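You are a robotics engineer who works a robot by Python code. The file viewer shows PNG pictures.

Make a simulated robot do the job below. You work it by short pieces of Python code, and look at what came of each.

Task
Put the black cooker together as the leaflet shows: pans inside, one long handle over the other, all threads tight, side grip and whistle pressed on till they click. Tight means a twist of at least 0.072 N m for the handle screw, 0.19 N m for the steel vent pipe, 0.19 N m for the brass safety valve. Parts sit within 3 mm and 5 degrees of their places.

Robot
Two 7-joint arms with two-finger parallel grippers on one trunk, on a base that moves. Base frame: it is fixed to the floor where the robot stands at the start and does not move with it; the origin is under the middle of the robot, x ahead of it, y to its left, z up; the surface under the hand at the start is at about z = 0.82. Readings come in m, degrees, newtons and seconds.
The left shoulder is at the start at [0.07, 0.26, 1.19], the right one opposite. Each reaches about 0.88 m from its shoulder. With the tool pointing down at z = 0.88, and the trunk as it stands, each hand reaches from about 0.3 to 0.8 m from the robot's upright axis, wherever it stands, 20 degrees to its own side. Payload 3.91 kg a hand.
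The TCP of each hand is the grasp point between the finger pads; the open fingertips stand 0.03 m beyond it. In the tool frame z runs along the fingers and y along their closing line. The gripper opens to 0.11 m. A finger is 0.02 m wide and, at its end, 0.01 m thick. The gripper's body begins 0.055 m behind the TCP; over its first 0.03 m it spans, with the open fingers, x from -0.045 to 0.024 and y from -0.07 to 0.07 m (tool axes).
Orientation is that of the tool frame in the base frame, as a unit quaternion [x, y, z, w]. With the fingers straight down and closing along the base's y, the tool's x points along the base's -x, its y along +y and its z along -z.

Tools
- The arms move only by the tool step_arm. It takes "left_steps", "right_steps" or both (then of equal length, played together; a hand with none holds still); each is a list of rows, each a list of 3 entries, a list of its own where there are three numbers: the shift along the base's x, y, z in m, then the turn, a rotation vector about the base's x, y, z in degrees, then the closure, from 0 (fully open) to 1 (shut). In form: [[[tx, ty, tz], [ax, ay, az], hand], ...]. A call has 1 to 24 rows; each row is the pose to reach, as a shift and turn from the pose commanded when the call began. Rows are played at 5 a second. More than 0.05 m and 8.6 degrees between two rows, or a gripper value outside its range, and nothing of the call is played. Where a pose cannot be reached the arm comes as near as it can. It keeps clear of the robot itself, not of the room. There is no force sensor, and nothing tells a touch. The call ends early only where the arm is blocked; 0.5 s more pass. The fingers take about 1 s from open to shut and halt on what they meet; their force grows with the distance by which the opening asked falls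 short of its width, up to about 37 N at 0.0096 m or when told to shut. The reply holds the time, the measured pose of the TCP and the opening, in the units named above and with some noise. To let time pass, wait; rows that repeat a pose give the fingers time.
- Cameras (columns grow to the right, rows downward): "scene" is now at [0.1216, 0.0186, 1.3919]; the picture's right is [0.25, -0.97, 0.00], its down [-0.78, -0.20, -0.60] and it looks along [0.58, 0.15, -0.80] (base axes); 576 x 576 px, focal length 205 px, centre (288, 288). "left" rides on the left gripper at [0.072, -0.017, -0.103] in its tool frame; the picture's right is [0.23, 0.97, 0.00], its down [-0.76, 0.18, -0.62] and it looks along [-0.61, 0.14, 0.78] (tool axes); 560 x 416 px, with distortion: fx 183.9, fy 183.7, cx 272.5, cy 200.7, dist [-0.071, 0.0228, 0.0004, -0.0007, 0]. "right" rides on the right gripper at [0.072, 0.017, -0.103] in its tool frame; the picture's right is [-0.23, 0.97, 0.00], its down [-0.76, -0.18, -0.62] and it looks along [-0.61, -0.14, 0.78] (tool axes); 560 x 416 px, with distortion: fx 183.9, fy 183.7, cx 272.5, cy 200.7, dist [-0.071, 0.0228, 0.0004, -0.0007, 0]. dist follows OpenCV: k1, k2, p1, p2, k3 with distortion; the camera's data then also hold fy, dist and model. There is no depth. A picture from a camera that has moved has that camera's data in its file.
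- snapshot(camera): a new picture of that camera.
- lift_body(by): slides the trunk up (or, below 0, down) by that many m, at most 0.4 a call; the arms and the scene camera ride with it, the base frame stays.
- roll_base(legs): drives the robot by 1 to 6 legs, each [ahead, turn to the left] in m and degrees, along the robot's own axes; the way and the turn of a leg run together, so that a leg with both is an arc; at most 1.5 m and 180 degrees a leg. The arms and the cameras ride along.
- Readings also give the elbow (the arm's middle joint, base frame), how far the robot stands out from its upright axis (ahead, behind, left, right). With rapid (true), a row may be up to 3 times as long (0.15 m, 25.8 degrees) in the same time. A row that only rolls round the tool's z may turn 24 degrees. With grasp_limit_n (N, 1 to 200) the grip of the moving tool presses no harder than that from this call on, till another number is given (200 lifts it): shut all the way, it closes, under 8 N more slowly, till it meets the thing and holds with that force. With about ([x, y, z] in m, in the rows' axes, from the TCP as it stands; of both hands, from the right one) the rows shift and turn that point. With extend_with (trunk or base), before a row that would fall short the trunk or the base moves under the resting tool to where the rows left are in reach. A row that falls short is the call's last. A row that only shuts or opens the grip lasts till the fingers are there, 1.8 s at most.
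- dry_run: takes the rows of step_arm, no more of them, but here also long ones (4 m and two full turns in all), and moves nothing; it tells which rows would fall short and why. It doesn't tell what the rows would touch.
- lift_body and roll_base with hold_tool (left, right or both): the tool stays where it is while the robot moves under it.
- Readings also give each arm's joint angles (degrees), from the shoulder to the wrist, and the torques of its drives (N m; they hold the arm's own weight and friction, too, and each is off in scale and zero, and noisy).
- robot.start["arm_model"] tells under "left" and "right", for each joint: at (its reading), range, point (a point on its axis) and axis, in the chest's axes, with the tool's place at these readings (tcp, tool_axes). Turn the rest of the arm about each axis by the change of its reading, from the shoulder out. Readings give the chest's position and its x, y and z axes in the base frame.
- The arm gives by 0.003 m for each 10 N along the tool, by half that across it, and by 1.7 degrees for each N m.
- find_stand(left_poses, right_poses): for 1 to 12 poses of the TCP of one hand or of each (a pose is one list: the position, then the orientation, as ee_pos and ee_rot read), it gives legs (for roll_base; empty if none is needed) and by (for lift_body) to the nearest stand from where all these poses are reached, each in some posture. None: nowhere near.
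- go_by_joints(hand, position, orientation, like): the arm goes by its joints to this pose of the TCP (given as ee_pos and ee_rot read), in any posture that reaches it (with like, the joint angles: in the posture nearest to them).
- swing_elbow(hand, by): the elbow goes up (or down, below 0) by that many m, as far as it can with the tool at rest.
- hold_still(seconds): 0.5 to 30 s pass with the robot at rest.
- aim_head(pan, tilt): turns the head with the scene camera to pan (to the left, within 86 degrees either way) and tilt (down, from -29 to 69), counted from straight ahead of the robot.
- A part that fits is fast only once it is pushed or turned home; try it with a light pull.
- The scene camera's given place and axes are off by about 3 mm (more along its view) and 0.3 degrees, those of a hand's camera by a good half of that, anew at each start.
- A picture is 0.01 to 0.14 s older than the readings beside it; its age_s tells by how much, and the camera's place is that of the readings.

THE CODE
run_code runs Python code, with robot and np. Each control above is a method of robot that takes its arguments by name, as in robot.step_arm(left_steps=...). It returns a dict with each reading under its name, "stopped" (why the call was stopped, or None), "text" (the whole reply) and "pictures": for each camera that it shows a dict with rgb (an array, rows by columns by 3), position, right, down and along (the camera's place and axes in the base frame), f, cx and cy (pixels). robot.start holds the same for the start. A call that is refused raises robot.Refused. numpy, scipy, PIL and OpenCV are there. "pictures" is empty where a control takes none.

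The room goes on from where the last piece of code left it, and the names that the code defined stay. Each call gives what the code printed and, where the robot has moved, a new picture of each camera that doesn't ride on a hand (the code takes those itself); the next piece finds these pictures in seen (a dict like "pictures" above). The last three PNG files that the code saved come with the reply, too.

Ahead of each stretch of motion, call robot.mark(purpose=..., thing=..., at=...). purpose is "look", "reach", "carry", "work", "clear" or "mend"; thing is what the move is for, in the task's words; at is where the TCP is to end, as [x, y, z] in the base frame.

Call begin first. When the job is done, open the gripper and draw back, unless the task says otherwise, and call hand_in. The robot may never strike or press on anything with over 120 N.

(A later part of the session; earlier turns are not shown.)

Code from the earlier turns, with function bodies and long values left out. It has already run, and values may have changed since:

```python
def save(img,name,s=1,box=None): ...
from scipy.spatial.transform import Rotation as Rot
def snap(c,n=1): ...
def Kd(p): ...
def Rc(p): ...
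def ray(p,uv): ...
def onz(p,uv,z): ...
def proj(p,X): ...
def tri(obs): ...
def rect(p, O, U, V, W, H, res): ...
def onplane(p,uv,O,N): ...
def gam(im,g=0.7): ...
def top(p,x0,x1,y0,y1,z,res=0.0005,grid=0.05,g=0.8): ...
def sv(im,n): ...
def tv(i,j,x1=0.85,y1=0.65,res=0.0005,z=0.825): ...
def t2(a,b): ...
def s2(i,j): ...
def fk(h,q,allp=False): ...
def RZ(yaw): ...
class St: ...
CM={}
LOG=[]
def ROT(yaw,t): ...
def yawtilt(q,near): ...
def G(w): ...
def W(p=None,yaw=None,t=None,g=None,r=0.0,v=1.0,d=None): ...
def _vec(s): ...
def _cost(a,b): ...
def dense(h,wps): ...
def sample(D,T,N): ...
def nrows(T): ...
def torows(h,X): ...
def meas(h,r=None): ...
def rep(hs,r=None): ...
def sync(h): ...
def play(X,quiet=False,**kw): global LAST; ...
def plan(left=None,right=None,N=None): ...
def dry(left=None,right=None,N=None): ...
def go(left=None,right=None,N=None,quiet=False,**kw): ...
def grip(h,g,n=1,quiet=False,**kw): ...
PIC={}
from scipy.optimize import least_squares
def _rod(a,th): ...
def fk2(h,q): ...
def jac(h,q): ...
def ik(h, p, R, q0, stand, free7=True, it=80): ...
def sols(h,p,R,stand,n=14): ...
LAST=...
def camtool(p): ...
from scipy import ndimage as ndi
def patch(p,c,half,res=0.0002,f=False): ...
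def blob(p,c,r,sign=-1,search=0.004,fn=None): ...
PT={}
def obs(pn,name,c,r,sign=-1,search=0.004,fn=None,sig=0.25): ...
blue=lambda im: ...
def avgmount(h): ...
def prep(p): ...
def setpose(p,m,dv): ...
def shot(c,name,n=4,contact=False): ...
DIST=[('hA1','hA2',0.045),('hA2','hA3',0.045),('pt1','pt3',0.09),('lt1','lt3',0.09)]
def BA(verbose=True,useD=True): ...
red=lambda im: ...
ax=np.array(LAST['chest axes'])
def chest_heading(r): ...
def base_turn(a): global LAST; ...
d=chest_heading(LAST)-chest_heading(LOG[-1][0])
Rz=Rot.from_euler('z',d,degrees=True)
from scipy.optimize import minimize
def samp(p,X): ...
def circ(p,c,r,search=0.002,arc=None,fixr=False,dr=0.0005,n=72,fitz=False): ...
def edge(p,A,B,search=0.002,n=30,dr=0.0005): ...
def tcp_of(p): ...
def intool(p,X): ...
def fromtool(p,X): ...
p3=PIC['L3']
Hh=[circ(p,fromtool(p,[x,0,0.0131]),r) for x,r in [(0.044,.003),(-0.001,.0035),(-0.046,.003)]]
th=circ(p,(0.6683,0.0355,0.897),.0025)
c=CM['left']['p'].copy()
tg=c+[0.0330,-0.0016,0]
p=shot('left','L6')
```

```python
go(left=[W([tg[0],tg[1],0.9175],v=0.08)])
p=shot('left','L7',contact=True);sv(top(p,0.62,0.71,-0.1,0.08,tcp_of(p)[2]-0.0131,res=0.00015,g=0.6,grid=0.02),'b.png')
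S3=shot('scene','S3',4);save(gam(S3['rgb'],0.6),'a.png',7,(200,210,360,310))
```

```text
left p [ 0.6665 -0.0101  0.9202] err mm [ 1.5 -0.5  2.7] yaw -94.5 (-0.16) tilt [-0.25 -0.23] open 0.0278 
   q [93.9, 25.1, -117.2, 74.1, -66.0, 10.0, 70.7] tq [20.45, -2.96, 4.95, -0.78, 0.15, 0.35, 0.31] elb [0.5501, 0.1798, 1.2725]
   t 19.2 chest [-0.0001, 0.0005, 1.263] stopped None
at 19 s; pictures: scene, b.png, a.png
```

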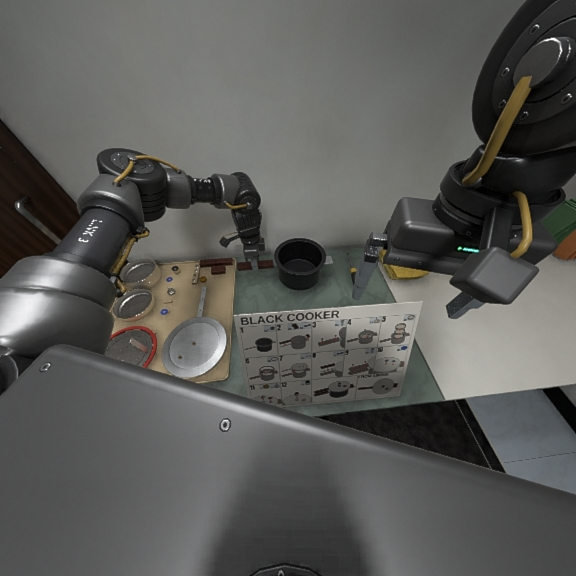

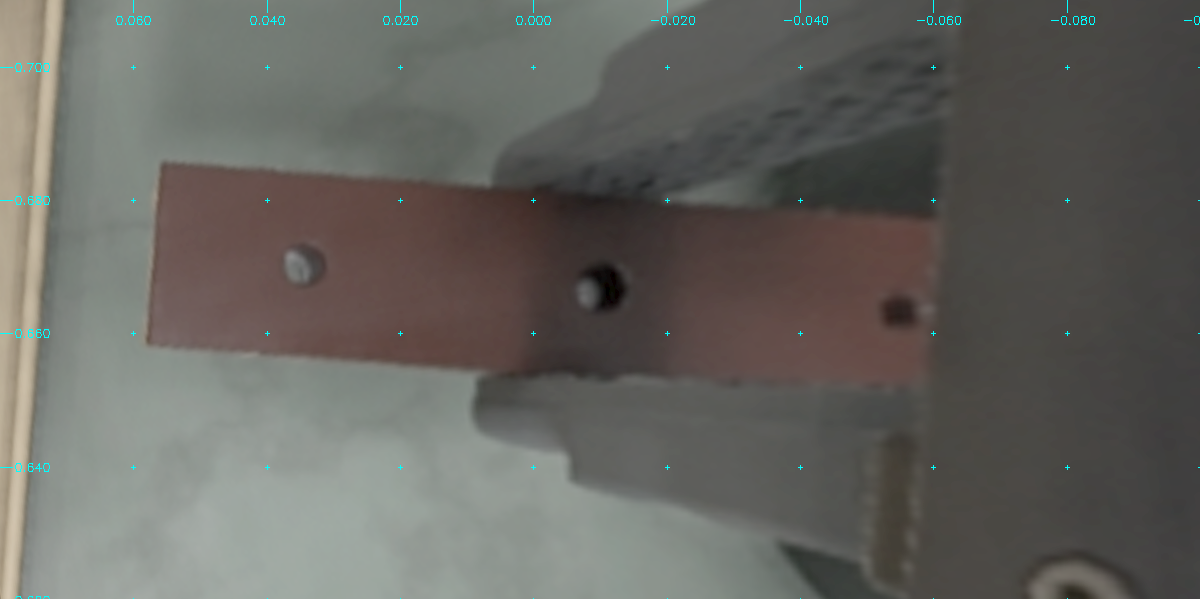

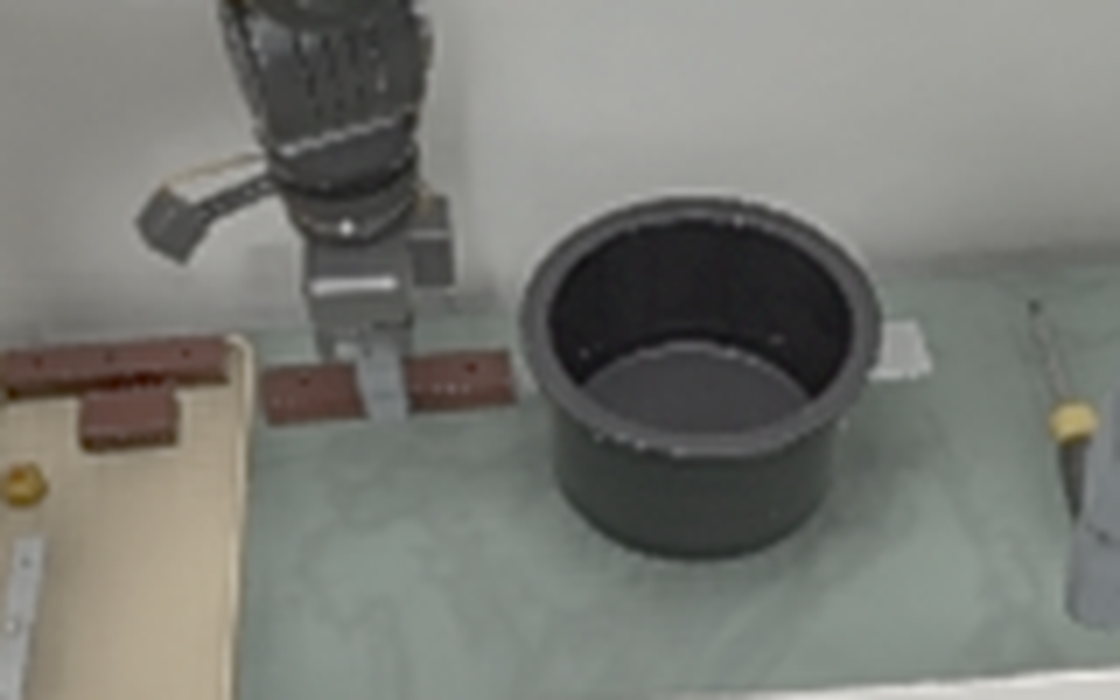

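```python
robot.mark(purpose='clear',thing='long handle',at=[0.668,0.0,0.975])
go(left=[W([tg[0]+0.0005,tg[1],0.9195],g=G(0.045),v=0.5)],N=3,quiet=True)
p=shot('left','L8');a=top(p,0.63,0.70,-0.08,0.07,0.907,res=0.00012,g=0.6,grid=0.02);sv(a,'a.png');rep(['left'])
```

```text
left p [ 0.6651 -0.0099  0.9191] err mm [-0.4 -0.3 -0.4] yaw -94.5 (-0.16) tilt [-0.08 -0.08] open 0.0448 
   q [93.8, 25.1, -117.2, 74.0, -66.1, 10.1, 70.7] tq [23.33, -1.76, 5.2, -0.87, 0.06, 0.07, 0.27] elb [0.5501, 0.1798, 1.2725]
   t 20.5 chest [0.0005, -0.0004, 1.2629] stopped None
at 21 s; pictures: scene, a.png
```

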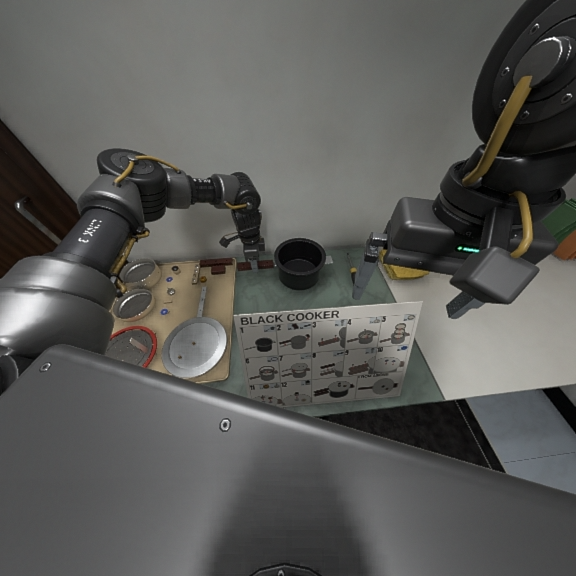

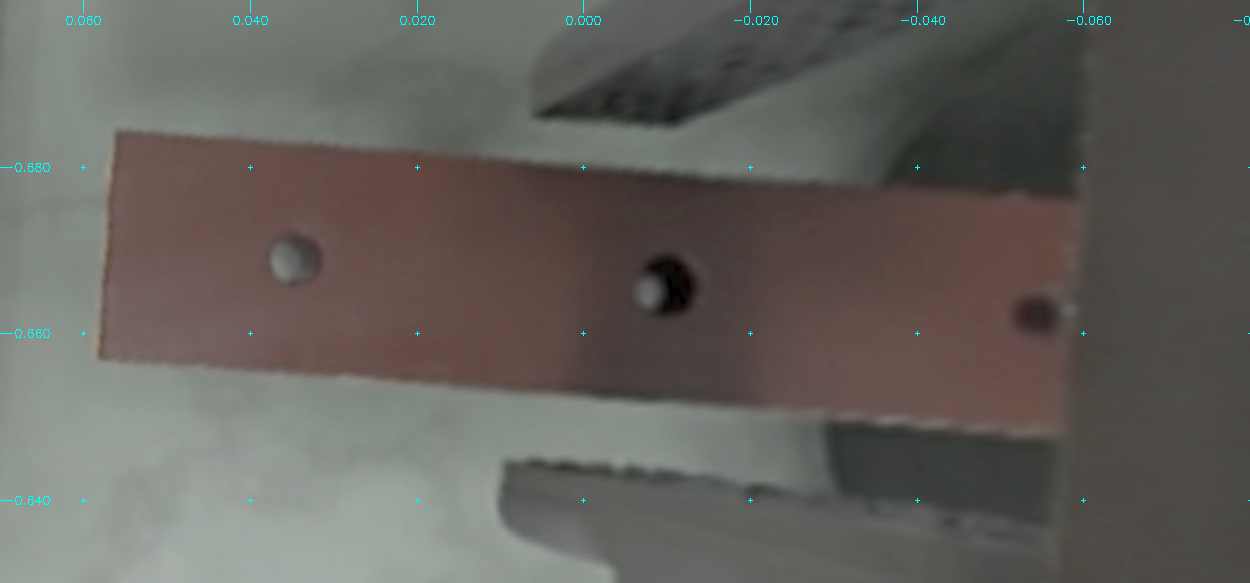

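```python
p=PIC['L8']
for n,c,r in [('HA3',(0.669,0.0346,0.907),.003),('HA2',(0.6657,-0.0098,0.907),.0035),('HA1',(0.6622,-0.054,0.907),.003)]: print(n,circ(p,c,r))
robot.mark(purpose='reach',thing='side grip',at=[0.725,0.145,0.859])
wl=[W([0.665,-0.008,0.965],r=0.025,v=0.7),W([0.705,0.147,0.95],-4.5,g=G(0.076))]
r=dry(left=wl+[W([0.725,0.145,0.859])])
if 'fall short' not in r['text']:
    go(left=wl)
    p=shot('left','L9');save(gam(p['rgb'],0.8),'a.png',2.5)
    sv(top(p,0.66,0.83,0.06,0.28,0.843,res=0.0002,g=0.8,grid=0.02),'b.png')
```

```text
HA3 (array([0.6688, 0.0344, 0.907 ]), np.float64(0.003137806770057863), np.float64(2.631686030411816))
HA2 (array([ 0.6657, -0.01  ,  0.907 ]), np.float64(0.003538246303044729), np.float64(2.958900519670852))
HA1 (array([ 0.6623, -0.0543,  0.907 ]), np.float64(0.002440605578459331), np.float64(2.563916814050918))
16 rows: every row is in reach
left p [0.7048 0.1465 0.9496] err mm [-0.2 -0.5 -0.4] yaw -4.8 (-0.31) tilt [0.35 0.1 ] open 0.0766 
   q [95.5, 43.9, -112.8, 75.2, -72.8, 8.6, 142.0] tq [20.18, -3.16, 6.39, -0.04, 0.05, 0.04, 0.27] elb [0.5421, 0.3021, 1.2807]
   t 23.7 chest [0.0005, -0.0001, 1.2634] stopped None
at 24 s; pictures: scene, a.png, b.png
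```

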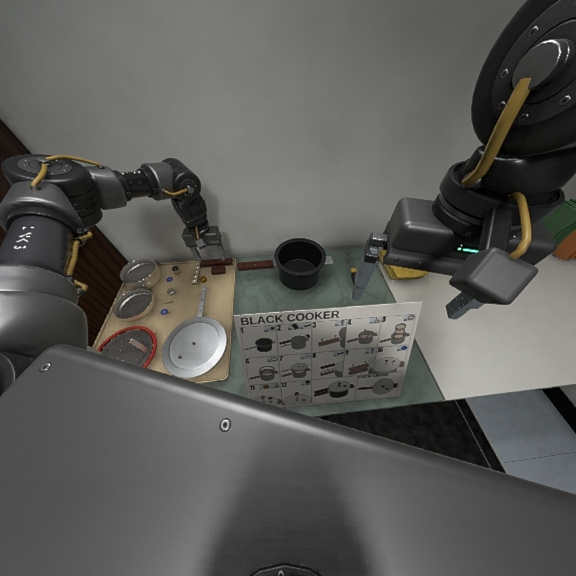

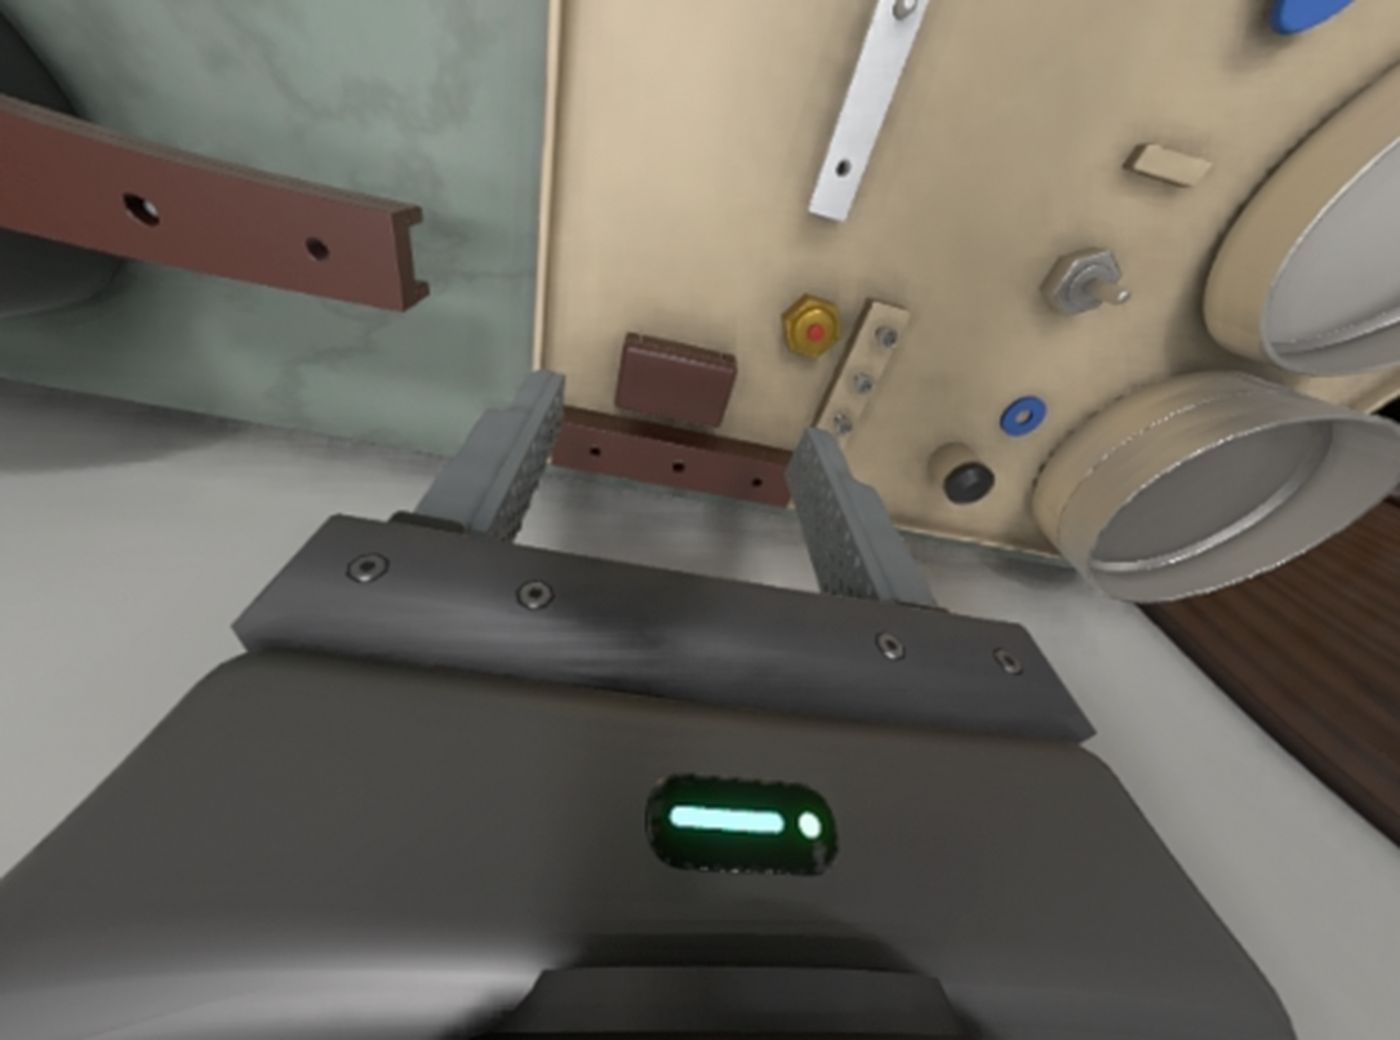

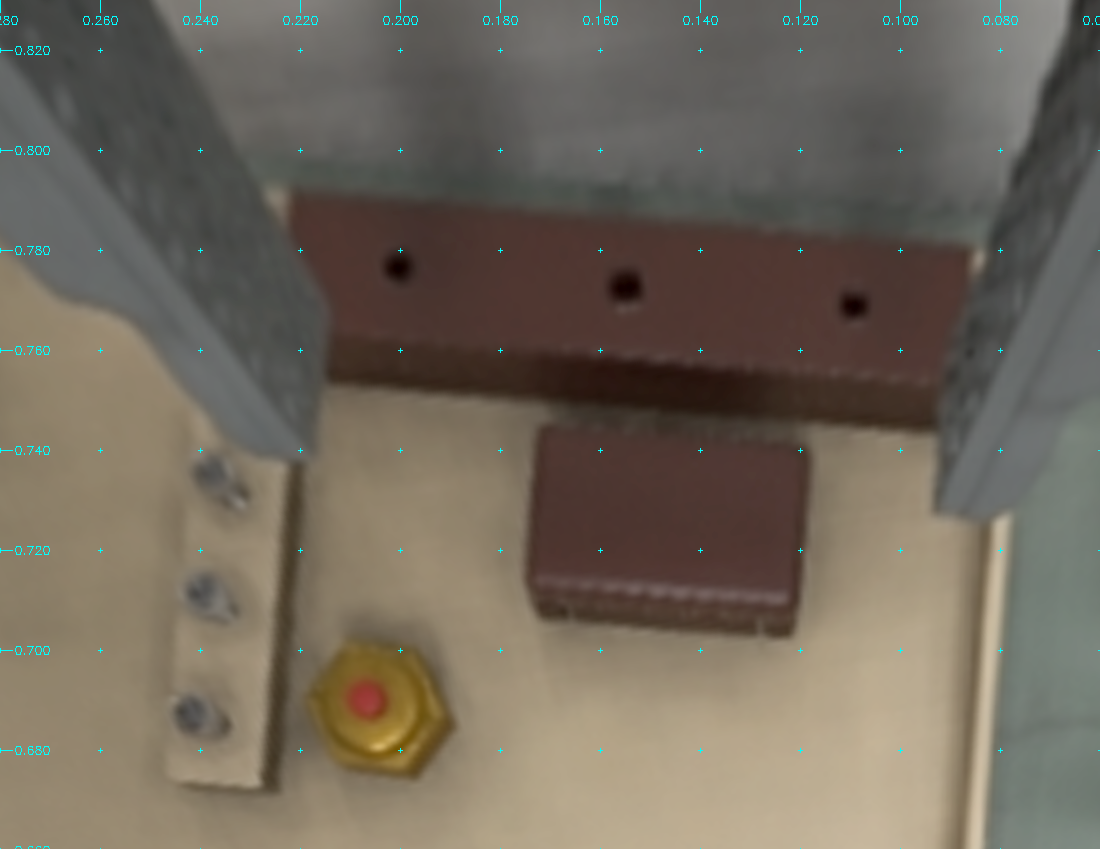

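```python
p=PIC['L9']
for n,c,r in [('hB1',(0.7745,0.199,0.846),.003),('hB2',(0.771,0.1547,0.846),.0035),('hB3',(0.767,0.11,0.846),.003)]: print(n,obs('L9',n,c,r))
DIST+=[('hB1','hB2',0.045),('hB2','hB3',0.045)]
obs('L9','lt3',PT['lt3'],.0025);obs('L9','valve',PT['valve'],.004,1,fn=red);obs('L4','hB3',(0.767,0.11,0.846),.003)
BA();print(PT['hB1'],PT['hB2'],PT['hB3'])
go(left=[W([0.7265,0.146,0.90],r=0.02),W([0.7265,0.146,0.859],v=0.5)])
p=shot('left','L10');sv(top(p,0.68,0.80,0.08,0.22,0.843,res=0.00012,g=0.6,grid=0.02),'b.png')
sv(top(PIC['L4'],0.68,0.80,0.08,0.22,0.843,res=0.00012,g=0.6,grid=0.02),'a.png')
```

```text
hB1 (array([0.7745, 0.1994, 0.846 ]), np.float32(15.663754))
hB2 (array([0.7708, 0.1547, 0.846 ]), np.float32(17.376328))
hB3 (array([0.767 , 0.1097, 0.846 ]), np.float32(16.726292))
cost 6.072358720372608 {'left': array([-1.04, -0.89,  0.36, -0.53,  0.98, -2.25]), 'right': array([ 0.,  0., -0., -0., -0.,  0.]), 'scene': array([ 1.16, -1.03, -0.99,  2.85,  1.92,  0.3 ])}
L0 dv [-0.03  0.07  0.01  0.06  0.08  0.24] rms px 0.14 []
L1 dv [ 0.07 -0.24 -0.13 -0.26 -0.09 -0.4 ] rms px 0.17 []
L2 dv [-0.07  0.14  0.05  0.04  0.01  0.2 ] rms px 0.05 []
L4 dv [-0.14  0.1  -0.07  0.03  0.18  0.19] rms px 0.05 []
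L9 dv [ 0.16 -0.06  0.13 -0.04 -0.11 -0.08] rms px 0.05 []
S0 dv [ 0.02 -0.04  0.06  0.01 -0.22 -0.14] rms px 0.18 []
S1 dv [ 0.01 -0.02  0.02 -0.08 -0.12 -0.01] rms px 0.13 []
[0.7738 0.1989 0.8472] [0.7694 0.1542 0.8485] [0.7686 0.1093 0.8442]
left p [0.726  0.1458 0.8587] err mm [-0.5 -0.2 -0.3] yaw -4.9 (-0.43) tilt [ 0.23 -0.01] open 0.0766 
   q [85.8, 37.6, -116.7, 60.2, -62.7, 11.0, 136.1] tq [22.18, 0.17, 4.69, -0.92, 0.08, 0.06, 0.24] elb [0.5479, 0.2639, 1.2229]
   t 25.1 chest [-0.0006, -0.0008, 1.2602] stopped None
at 25 s; pictures: scene, b.png, a.png
```

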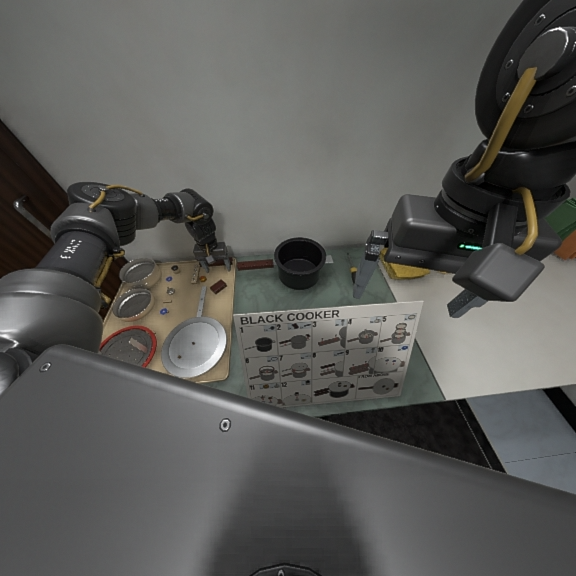

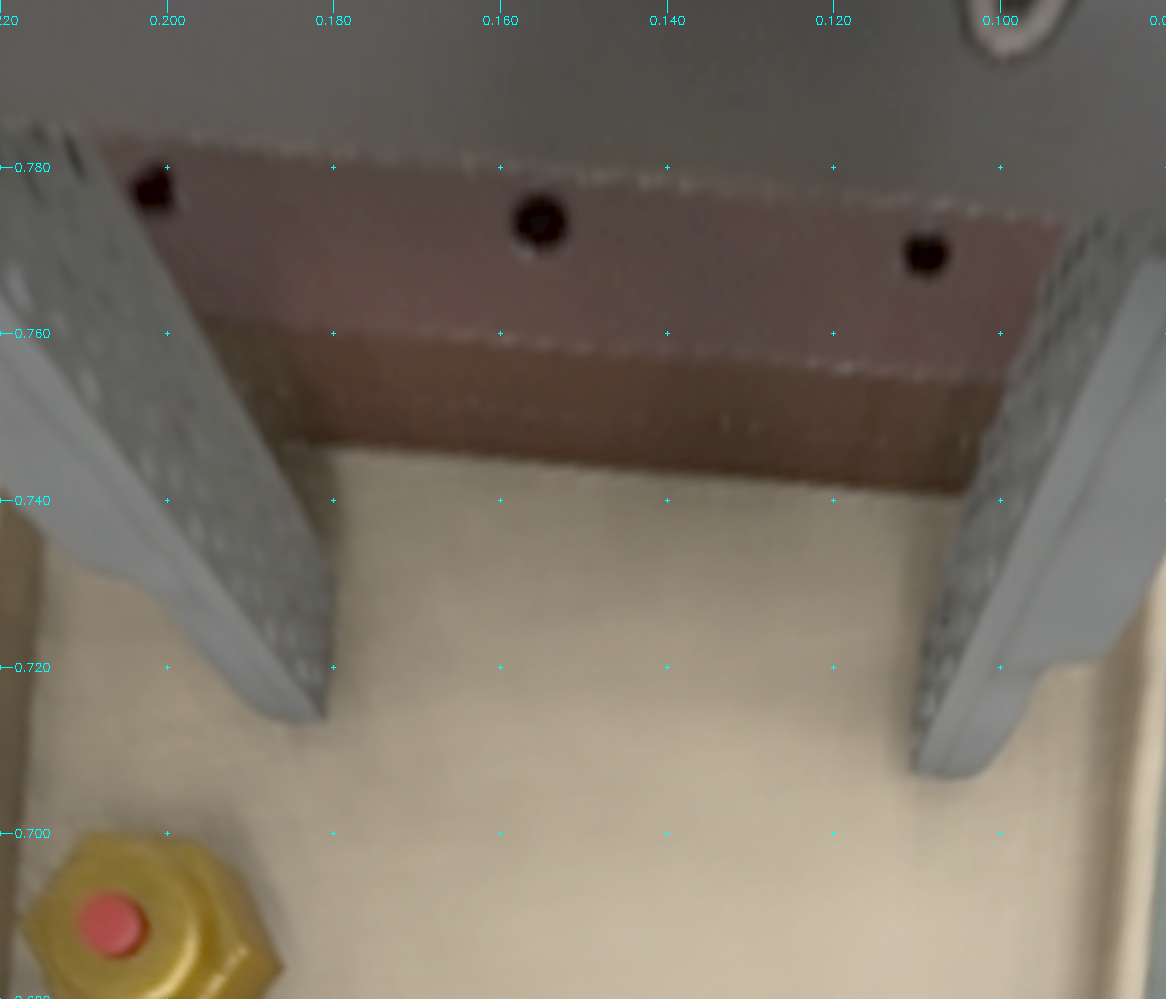

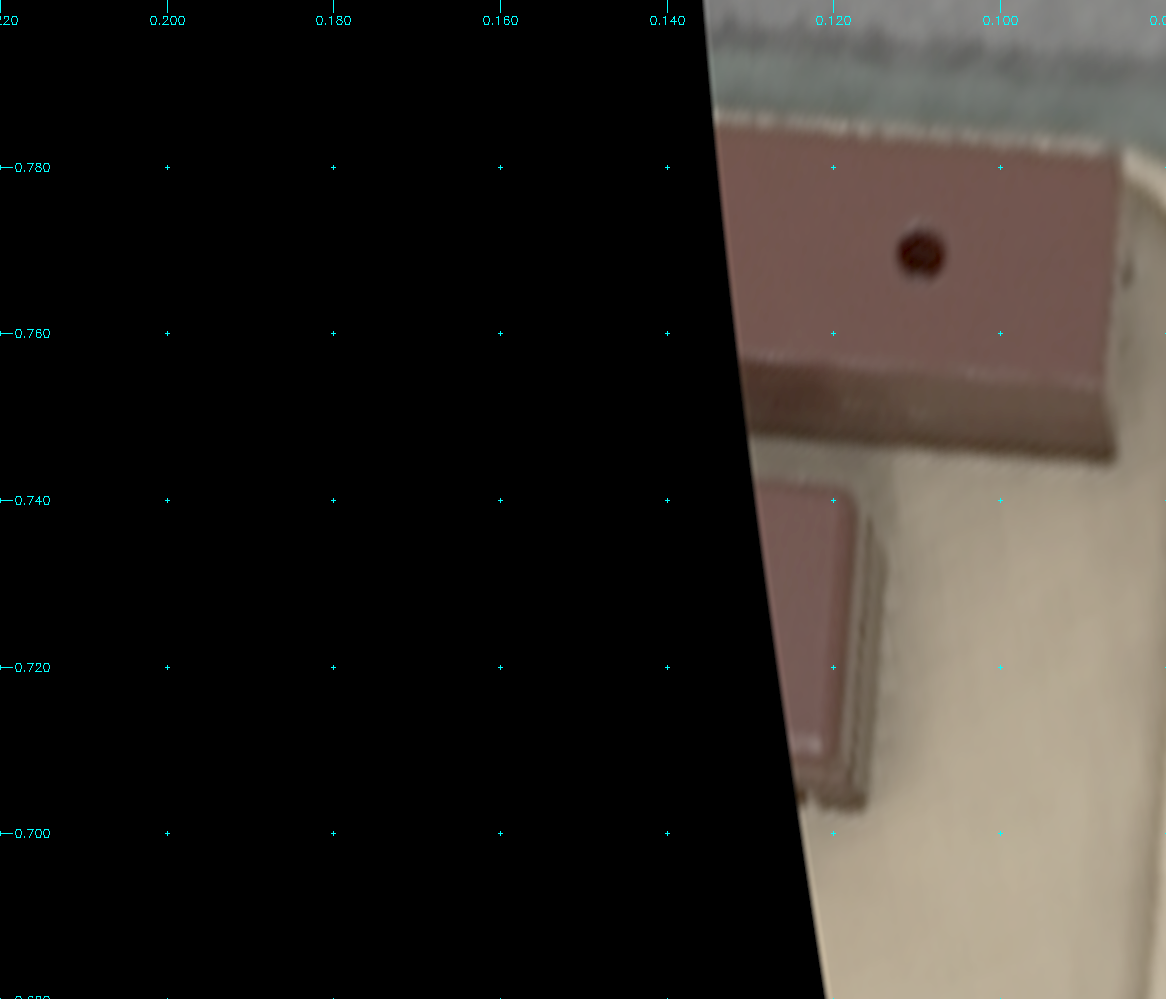

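```python
p=shot('left','L11');save(gam(p['rgb'],0.8),'a.png',2.5)
S4=shot('scene','S4',12);sv(top(S4,0.5,0.82,0.0,0.36,0.835,res=0.0004,g=0.7,grid=0.02),'b.png')
print(LAST['text'])
```

```text
clock: 25.1
left_ee_pos: [0.726, 0.1458, 0.8587]
left_ee_rot: [0.043, 0.999, 0.002, 0.0]
left_opening: 0.0766
left_joint angles: [85.8, 37.6, -116.7, 60.2, -62.7, 11.0, 136.1]
left_joint torques: [22.18, 0.17, 4.69, -0.92, 0.08, 0.06, 0.24]
left_elbow: [0.5479, 0.2639, 1.2229]
right_ee_pos: [0.233, -0.2134, 1.2668]
right_ee_rot: [0.215, 0.977, -0.001, 0.0]
right_opening: 0.1101
right_joint angles: [129.4, 16.6, -70.4, 131.0, -83.6, 47.9, -146.0]
right_joint torques: [13.01, 0.32, 5.57, -4.8, 0.08, 0.02, -0.08]
right_elbow: [0.1753, -0.4567, 1.5058]
left joints allow a turn about the tool's z of: [320.0, -40.0]
trunk travel left (down, up): [-0.773, 0.167]
robot x, y, heading: [0.001, -0.0022, -24.7]
stands out: [0.65, 0.284, 0.546, 0.417]
chest position: [-0.0006, -0.0008, 1.2602]
chest axes: [[0.907, -0.4211, -0.0002], [0.4211, 0.907, 0.0], [0.0002, -0.0001, 1.0]]
head pan, tilt: [14.5, 53.5]
at 25 s; pictures: a.png, b.png
```

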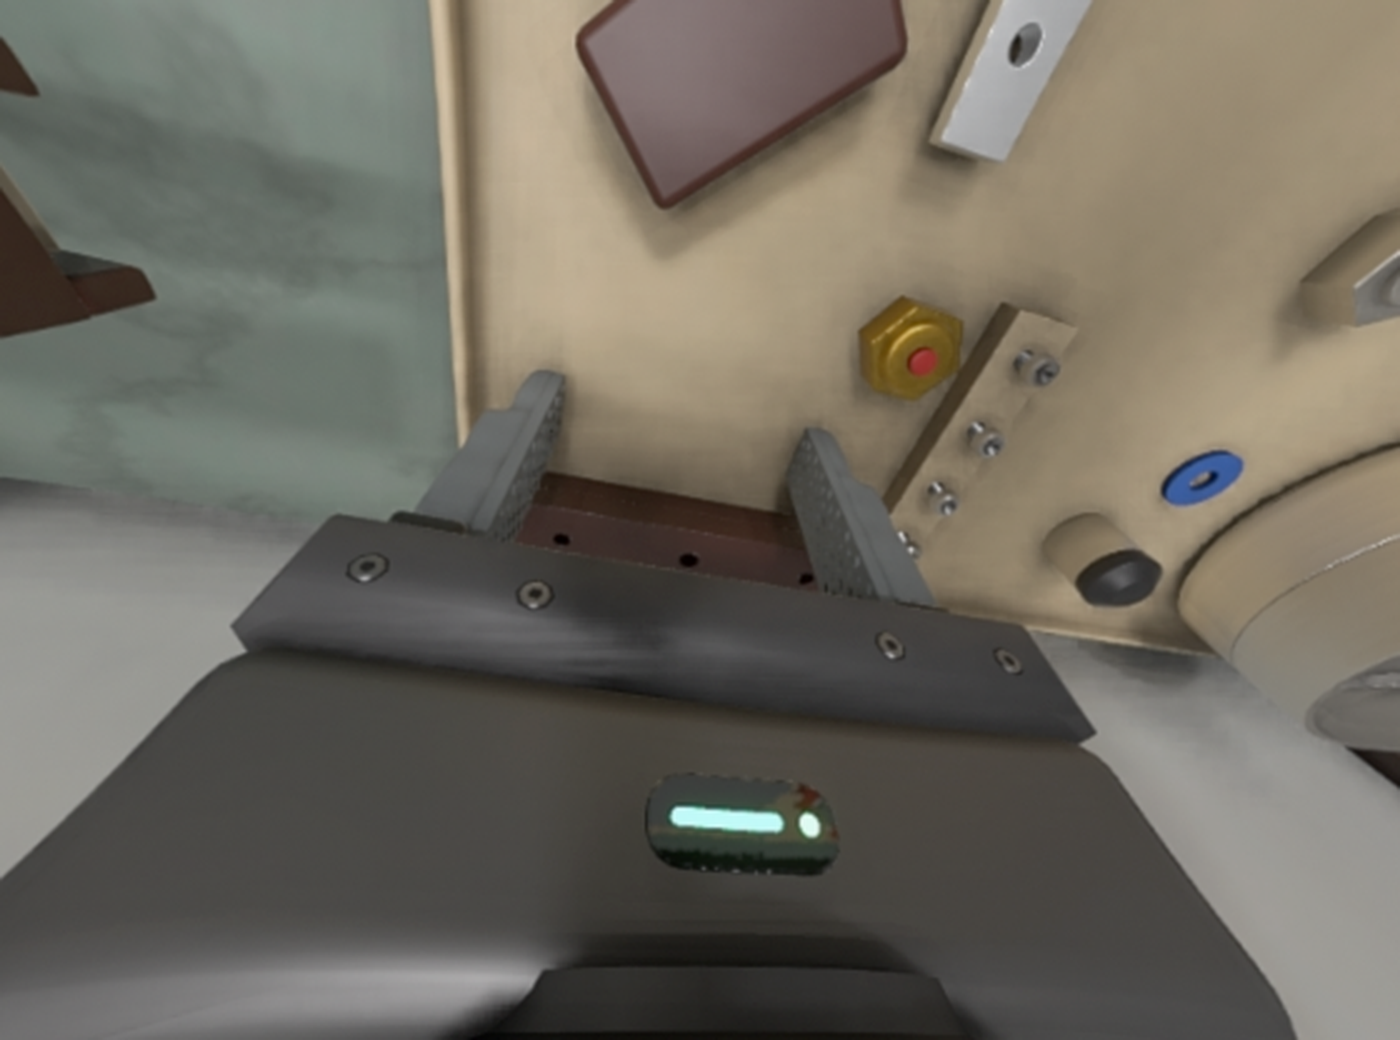

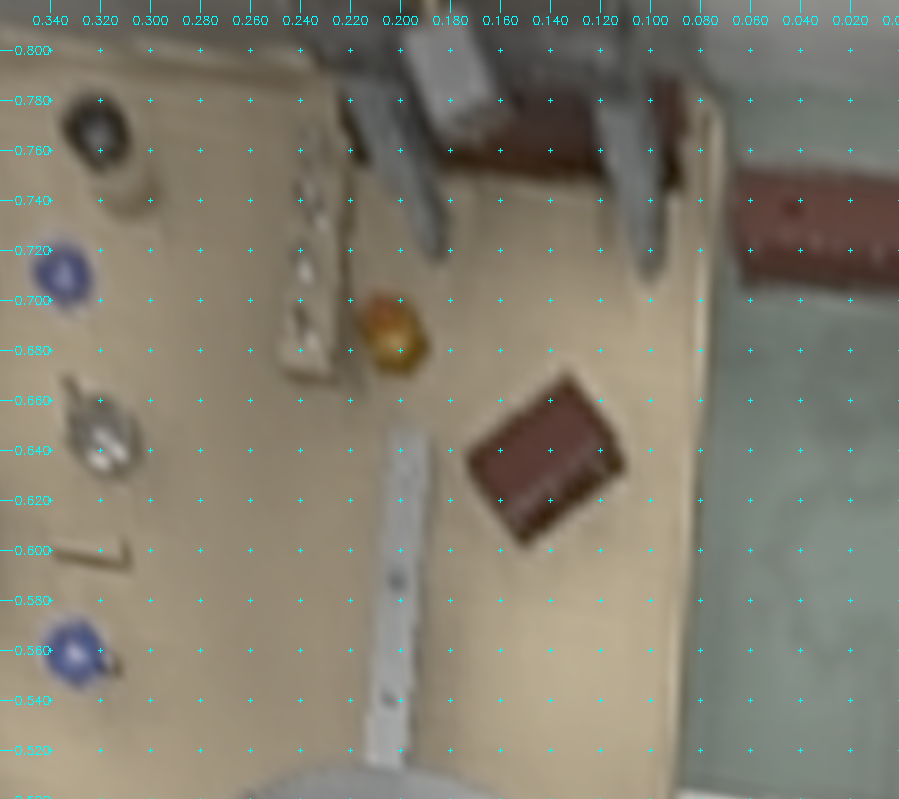

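```python
p=PIC['L11'];C=[onz(p,np.array(uv)/2.5-.3,0.841) for uv in [(573,42),(666,213),(911,52)]];print(C)
c=(C[0]+C[2])/2;d=C[1]-C[2];print(c,np.linalg.norm(d),np.linalg.norm(C[1]-C[0]),np.degrees(np.arctan2(d[1],d[0])))
yw=np.degrees(np.arctan2(d[1],d[0]))-90
robot.mark(purpose='mend',thing='side grip',at=[float(c[0]),float(c[1]),0.859])
wl=[W([0.715,0.146,0.915],r=0.025,v=0.7),W([0.67,0.146,0.935],-45,r=0.02),W([c[0],c[1],0.915],yw,g=G(0.069))]
r=dry(left=wl+[W([c[0],c[1],0.859])])
if 'fall short' not in r['text']:
    go(left=wl)
    p=shot('left','L12');save(gam(p['rgb'],0.6),'a.png',6,(190,80,390,230))
    sv(top(p,0.58,0.70,0.08,0.22,0.843,res=0.00012,g=0.6,grid=0.02),'b.png')
```

```text
[array([0.639, 0.112, 0.841]), array([0.6653, 0.1333, 0.841 ]), array([0.6305, 0.1772, 0.841 ])]
[0.6348 0.1446 0.841 ] 0.05601493070089814 0.03389523528537211 -51.60552507795536
21 rows: every row is in reach
left p [0.6349 0.1428 0.9153] err mm [ 0.1 -1.8  0.3] yaw -141.9 (-0.33) tilt [-0.22 -0.07] open 0.0692 
   q [99.8, 47.2, -125.1, 95.9, -61.4, 3.8, 20.5] tq [18.48, -3.76, 6.16, 0.01, 0.02, 0.07, 0.17] elb [0.5318, 0.3282, 1.2906]
   t 29.6 chest [0.001, 0.0003, 1.2616] stopped None
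at 30 s; pictures: scene, a.png, b.png
```

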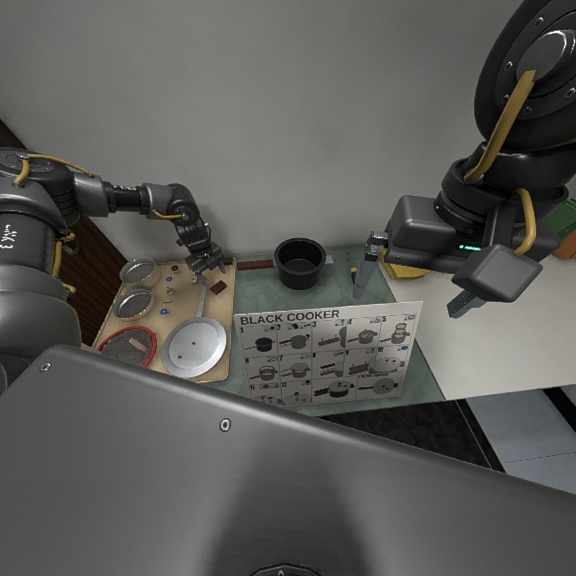

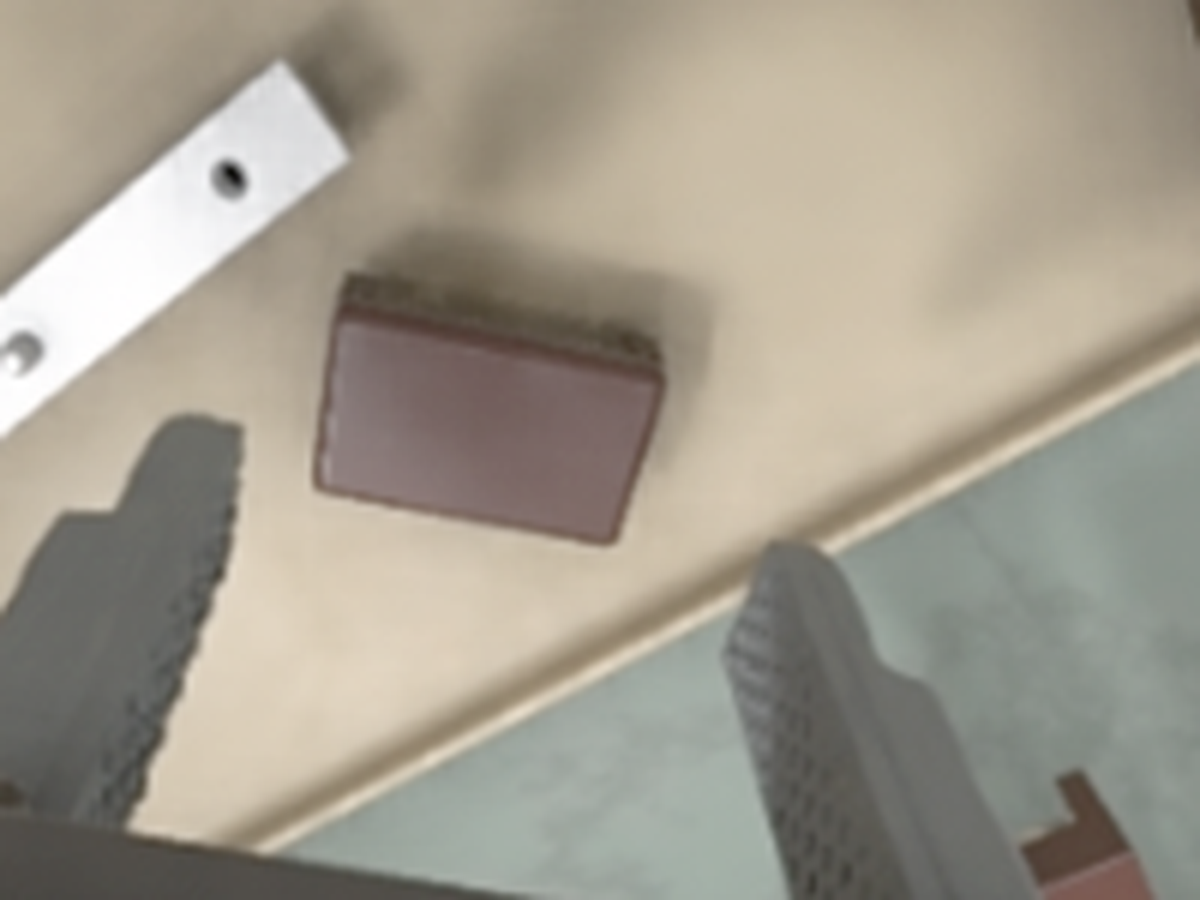

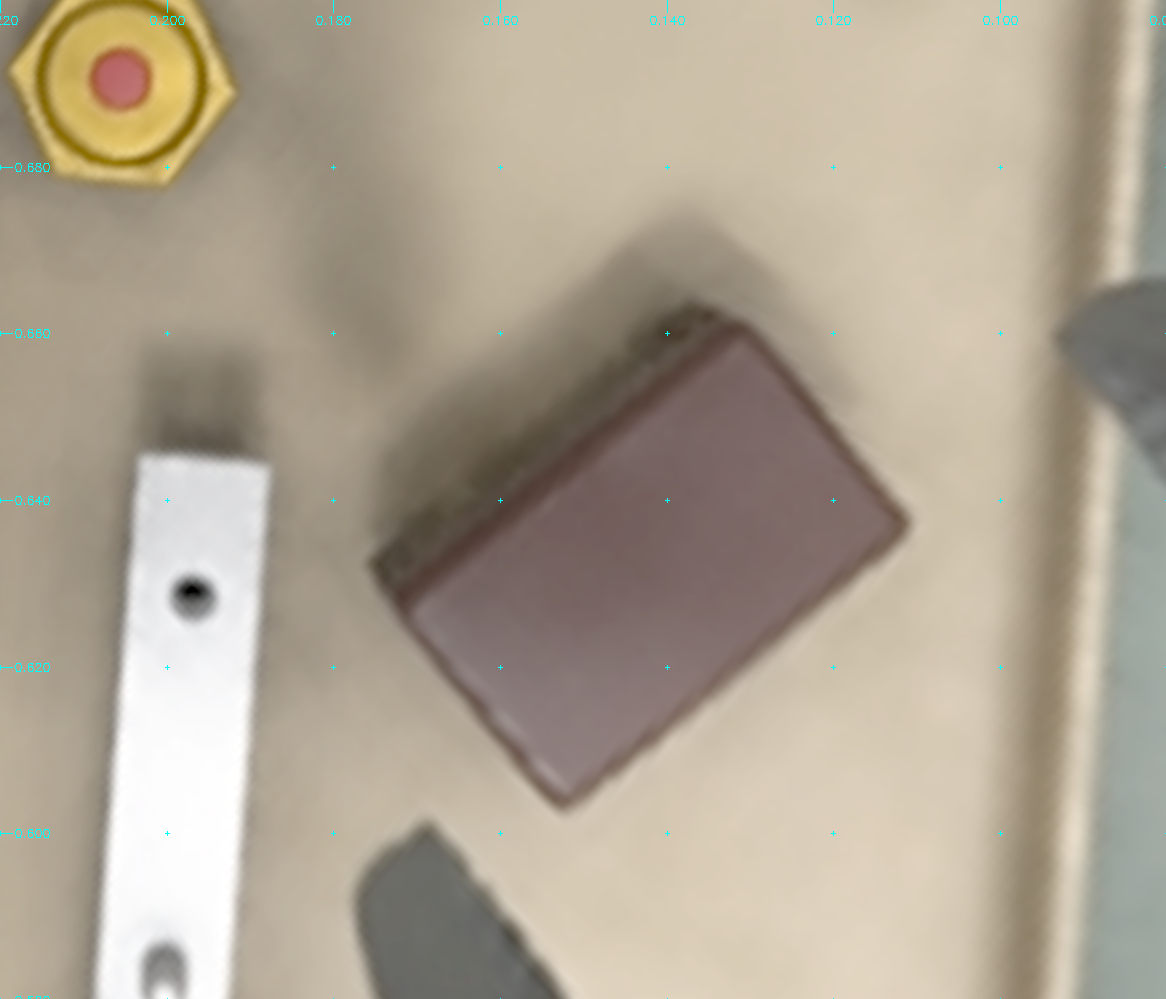

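```python
go(left=[W([0.6352,0.1444,0.860],-140.5,v=0.5)])
p=shot('left','L13');save(gam(p['rgb'],0.6),'a.png',6,(190,100,390,250))
sv(top(p,0.58,0.70,0.08,0.22,0.85,res=0.00012,g=0.6,grid=0.02),'b.png')
```

```text
left p [0.6364 0.1455 0.8587] err mm [ 1.2  1.1 -1.3] yaw -141.0 (-0.49) tilt [-0.15  0.07] open 0.0692 
   q [92.2, 45.5, -125.0, 90.8, -56.3, 1.2, 19.1] tq [19.25, -1.6, 5.49, -0.43, 0.04, -0.03, 0.27] elb [0.5351, 0.3141, 1.2563]
   t 30.9 chest [0.0009, 0.0004, 1.2616] stopped None
at 31 s; pictures: scene, a.png, b.png
```

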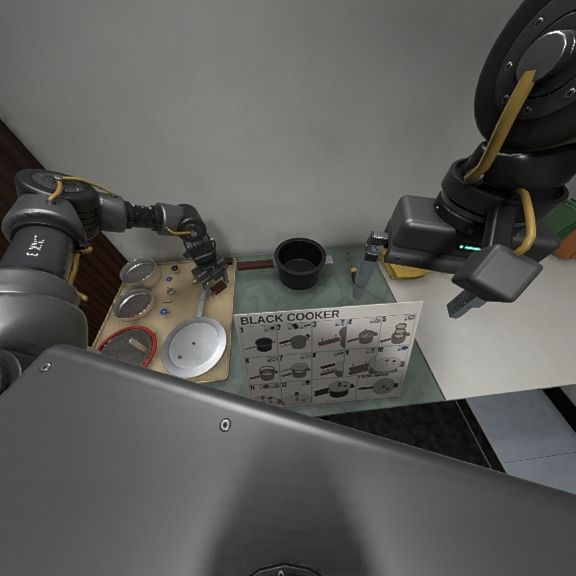

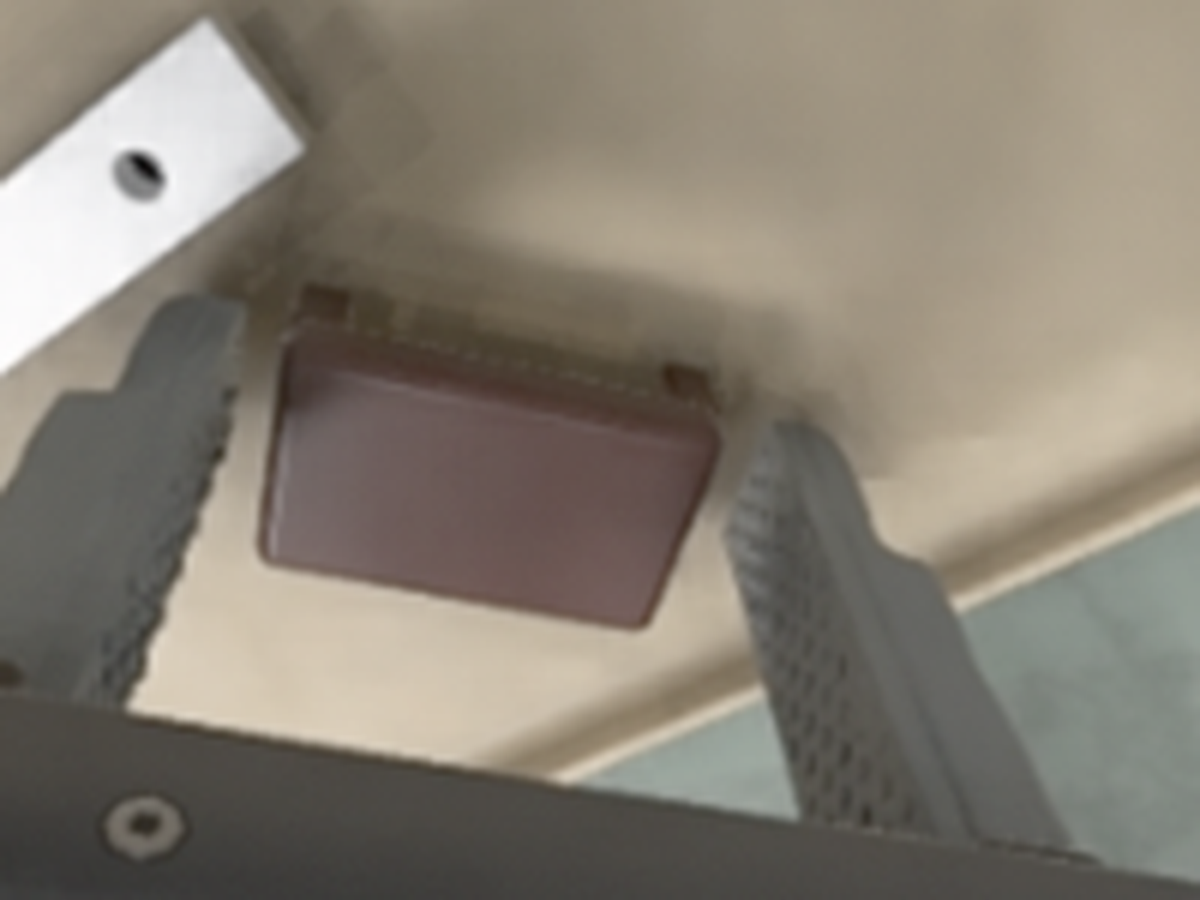

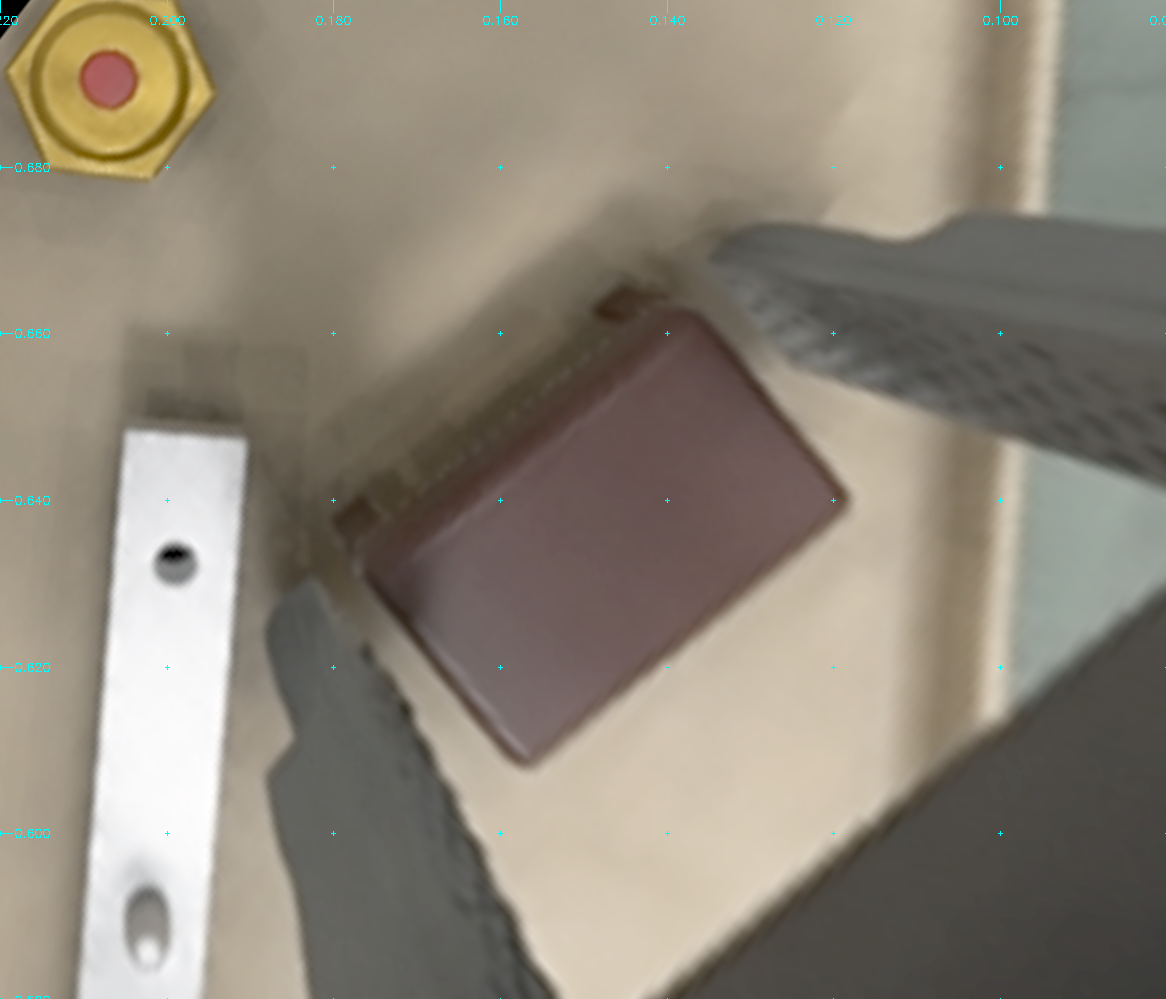

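```python
grip('left',1.0)
p=shot('left','L14');sv(top(p,0.58,0.70,0.08,0.22,0.848,res=0.00012,g=0.6,grid=0.02),'c.png')
robot.mark(purpose='carry',thing='side grip',at=[0.64,-0.29,0.92])
go(left=[W([0.6352,0.1444,0.93],r=0.03,v=0.8),W([0.64,0.10,0.995],-79.5)],quiet=True)
base_turn(-15)
wl=[W([0.637,-0.30,0.995],-94.3,r=0.03),W([0.635,-0.328,0.975],v=0.6)]
r=dry(left=wl+[W([0.64,-0.29,0.975]),W([0.64,-0.29,0.91])])
if 'fall short' not in r['text']:
    go(left=wl)
    p=shot('left','L15');save(gam(p['rgb'],0.6),'a.png',2.5)
    sv(top(p,0.58,0.70,-0.36,-0.22,0.90,res=0.00012,g=0.6,grid=0.02),'b.png')
```

```text
left p [0.6359 0.145  0.8587] err mm [ 0.7  0.6 -1.3] yaw -141.0 (-0.49) tilt [-0.25  0.03] open 0.0552 
   q [92.2, 45.5, -125.0, 90.8, -56.3, 1.2, 19.1] tq [18.92, -1.49, 6.05, -0.12, 0.21, 0.03, 0.22] elb [0.5351, 0.3141, 1.2563]
   t 32.2 chest [0.0008, 0.0003, 1.2616] stopped None
turned -15.386800131149236 shift [-0.0009 -0.0004  0.    ] [-0.0002, 0.0003, -40.3]
left p [ 0.6436 -0.0735  0.994 ] err mm [ 0.9  0.3 -1. ] yaw -94.9 (-0.06) tilt [-0.02 -0.49] open 0.0552 
   q [104.9, 43.2, -117.4, 96.0, -71.8, 8.6, 86.9] tq [19.37, -4.01, 6.45, -1.06, -0.06, 0.12, 0.27] elb [0.5965, 0.1489, 1.3279]
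right p [ 0.1672 -0.2677  1.2668] err mm [-0.9 -0.3 -0.1] yaw -40.1 (0.06) tilt [0. 0.] open 0.1101 
   q [128.8, 16.6, -70.5, 131.7, -83.3, 47.2, -145.3] tq [13.23, 1.02, 5.32, -4.59, 0.14, 0.01, -0.01] elb [0.0486, -0.4885, 1.507]
   t 36.7 chest [-0.0011, 0.0005, 1.2653] stopped None
10 rows: every row is in reach
left p [ 0.6356 -0.3286  0.9738] err mm [ 0.6 -0.6 -1.2] yaw -94.6 (-0.32) tilt [-0.03 -0.65] open 0.0552 
   q [93.2, -6.6, -137.0, 26.0, -67.8, 42.7, 76.0] tq [25.38, -0.41, 1.34, -4.72, 0.15, -0.06, 0.25] elb [0.4643, -0.1374, 1.2644]
   t 38.7 chest [0.0004, -0.0004, 1.2653] stopped None
at 39 s; pictures: scene, c.png, a.png, b.png
```

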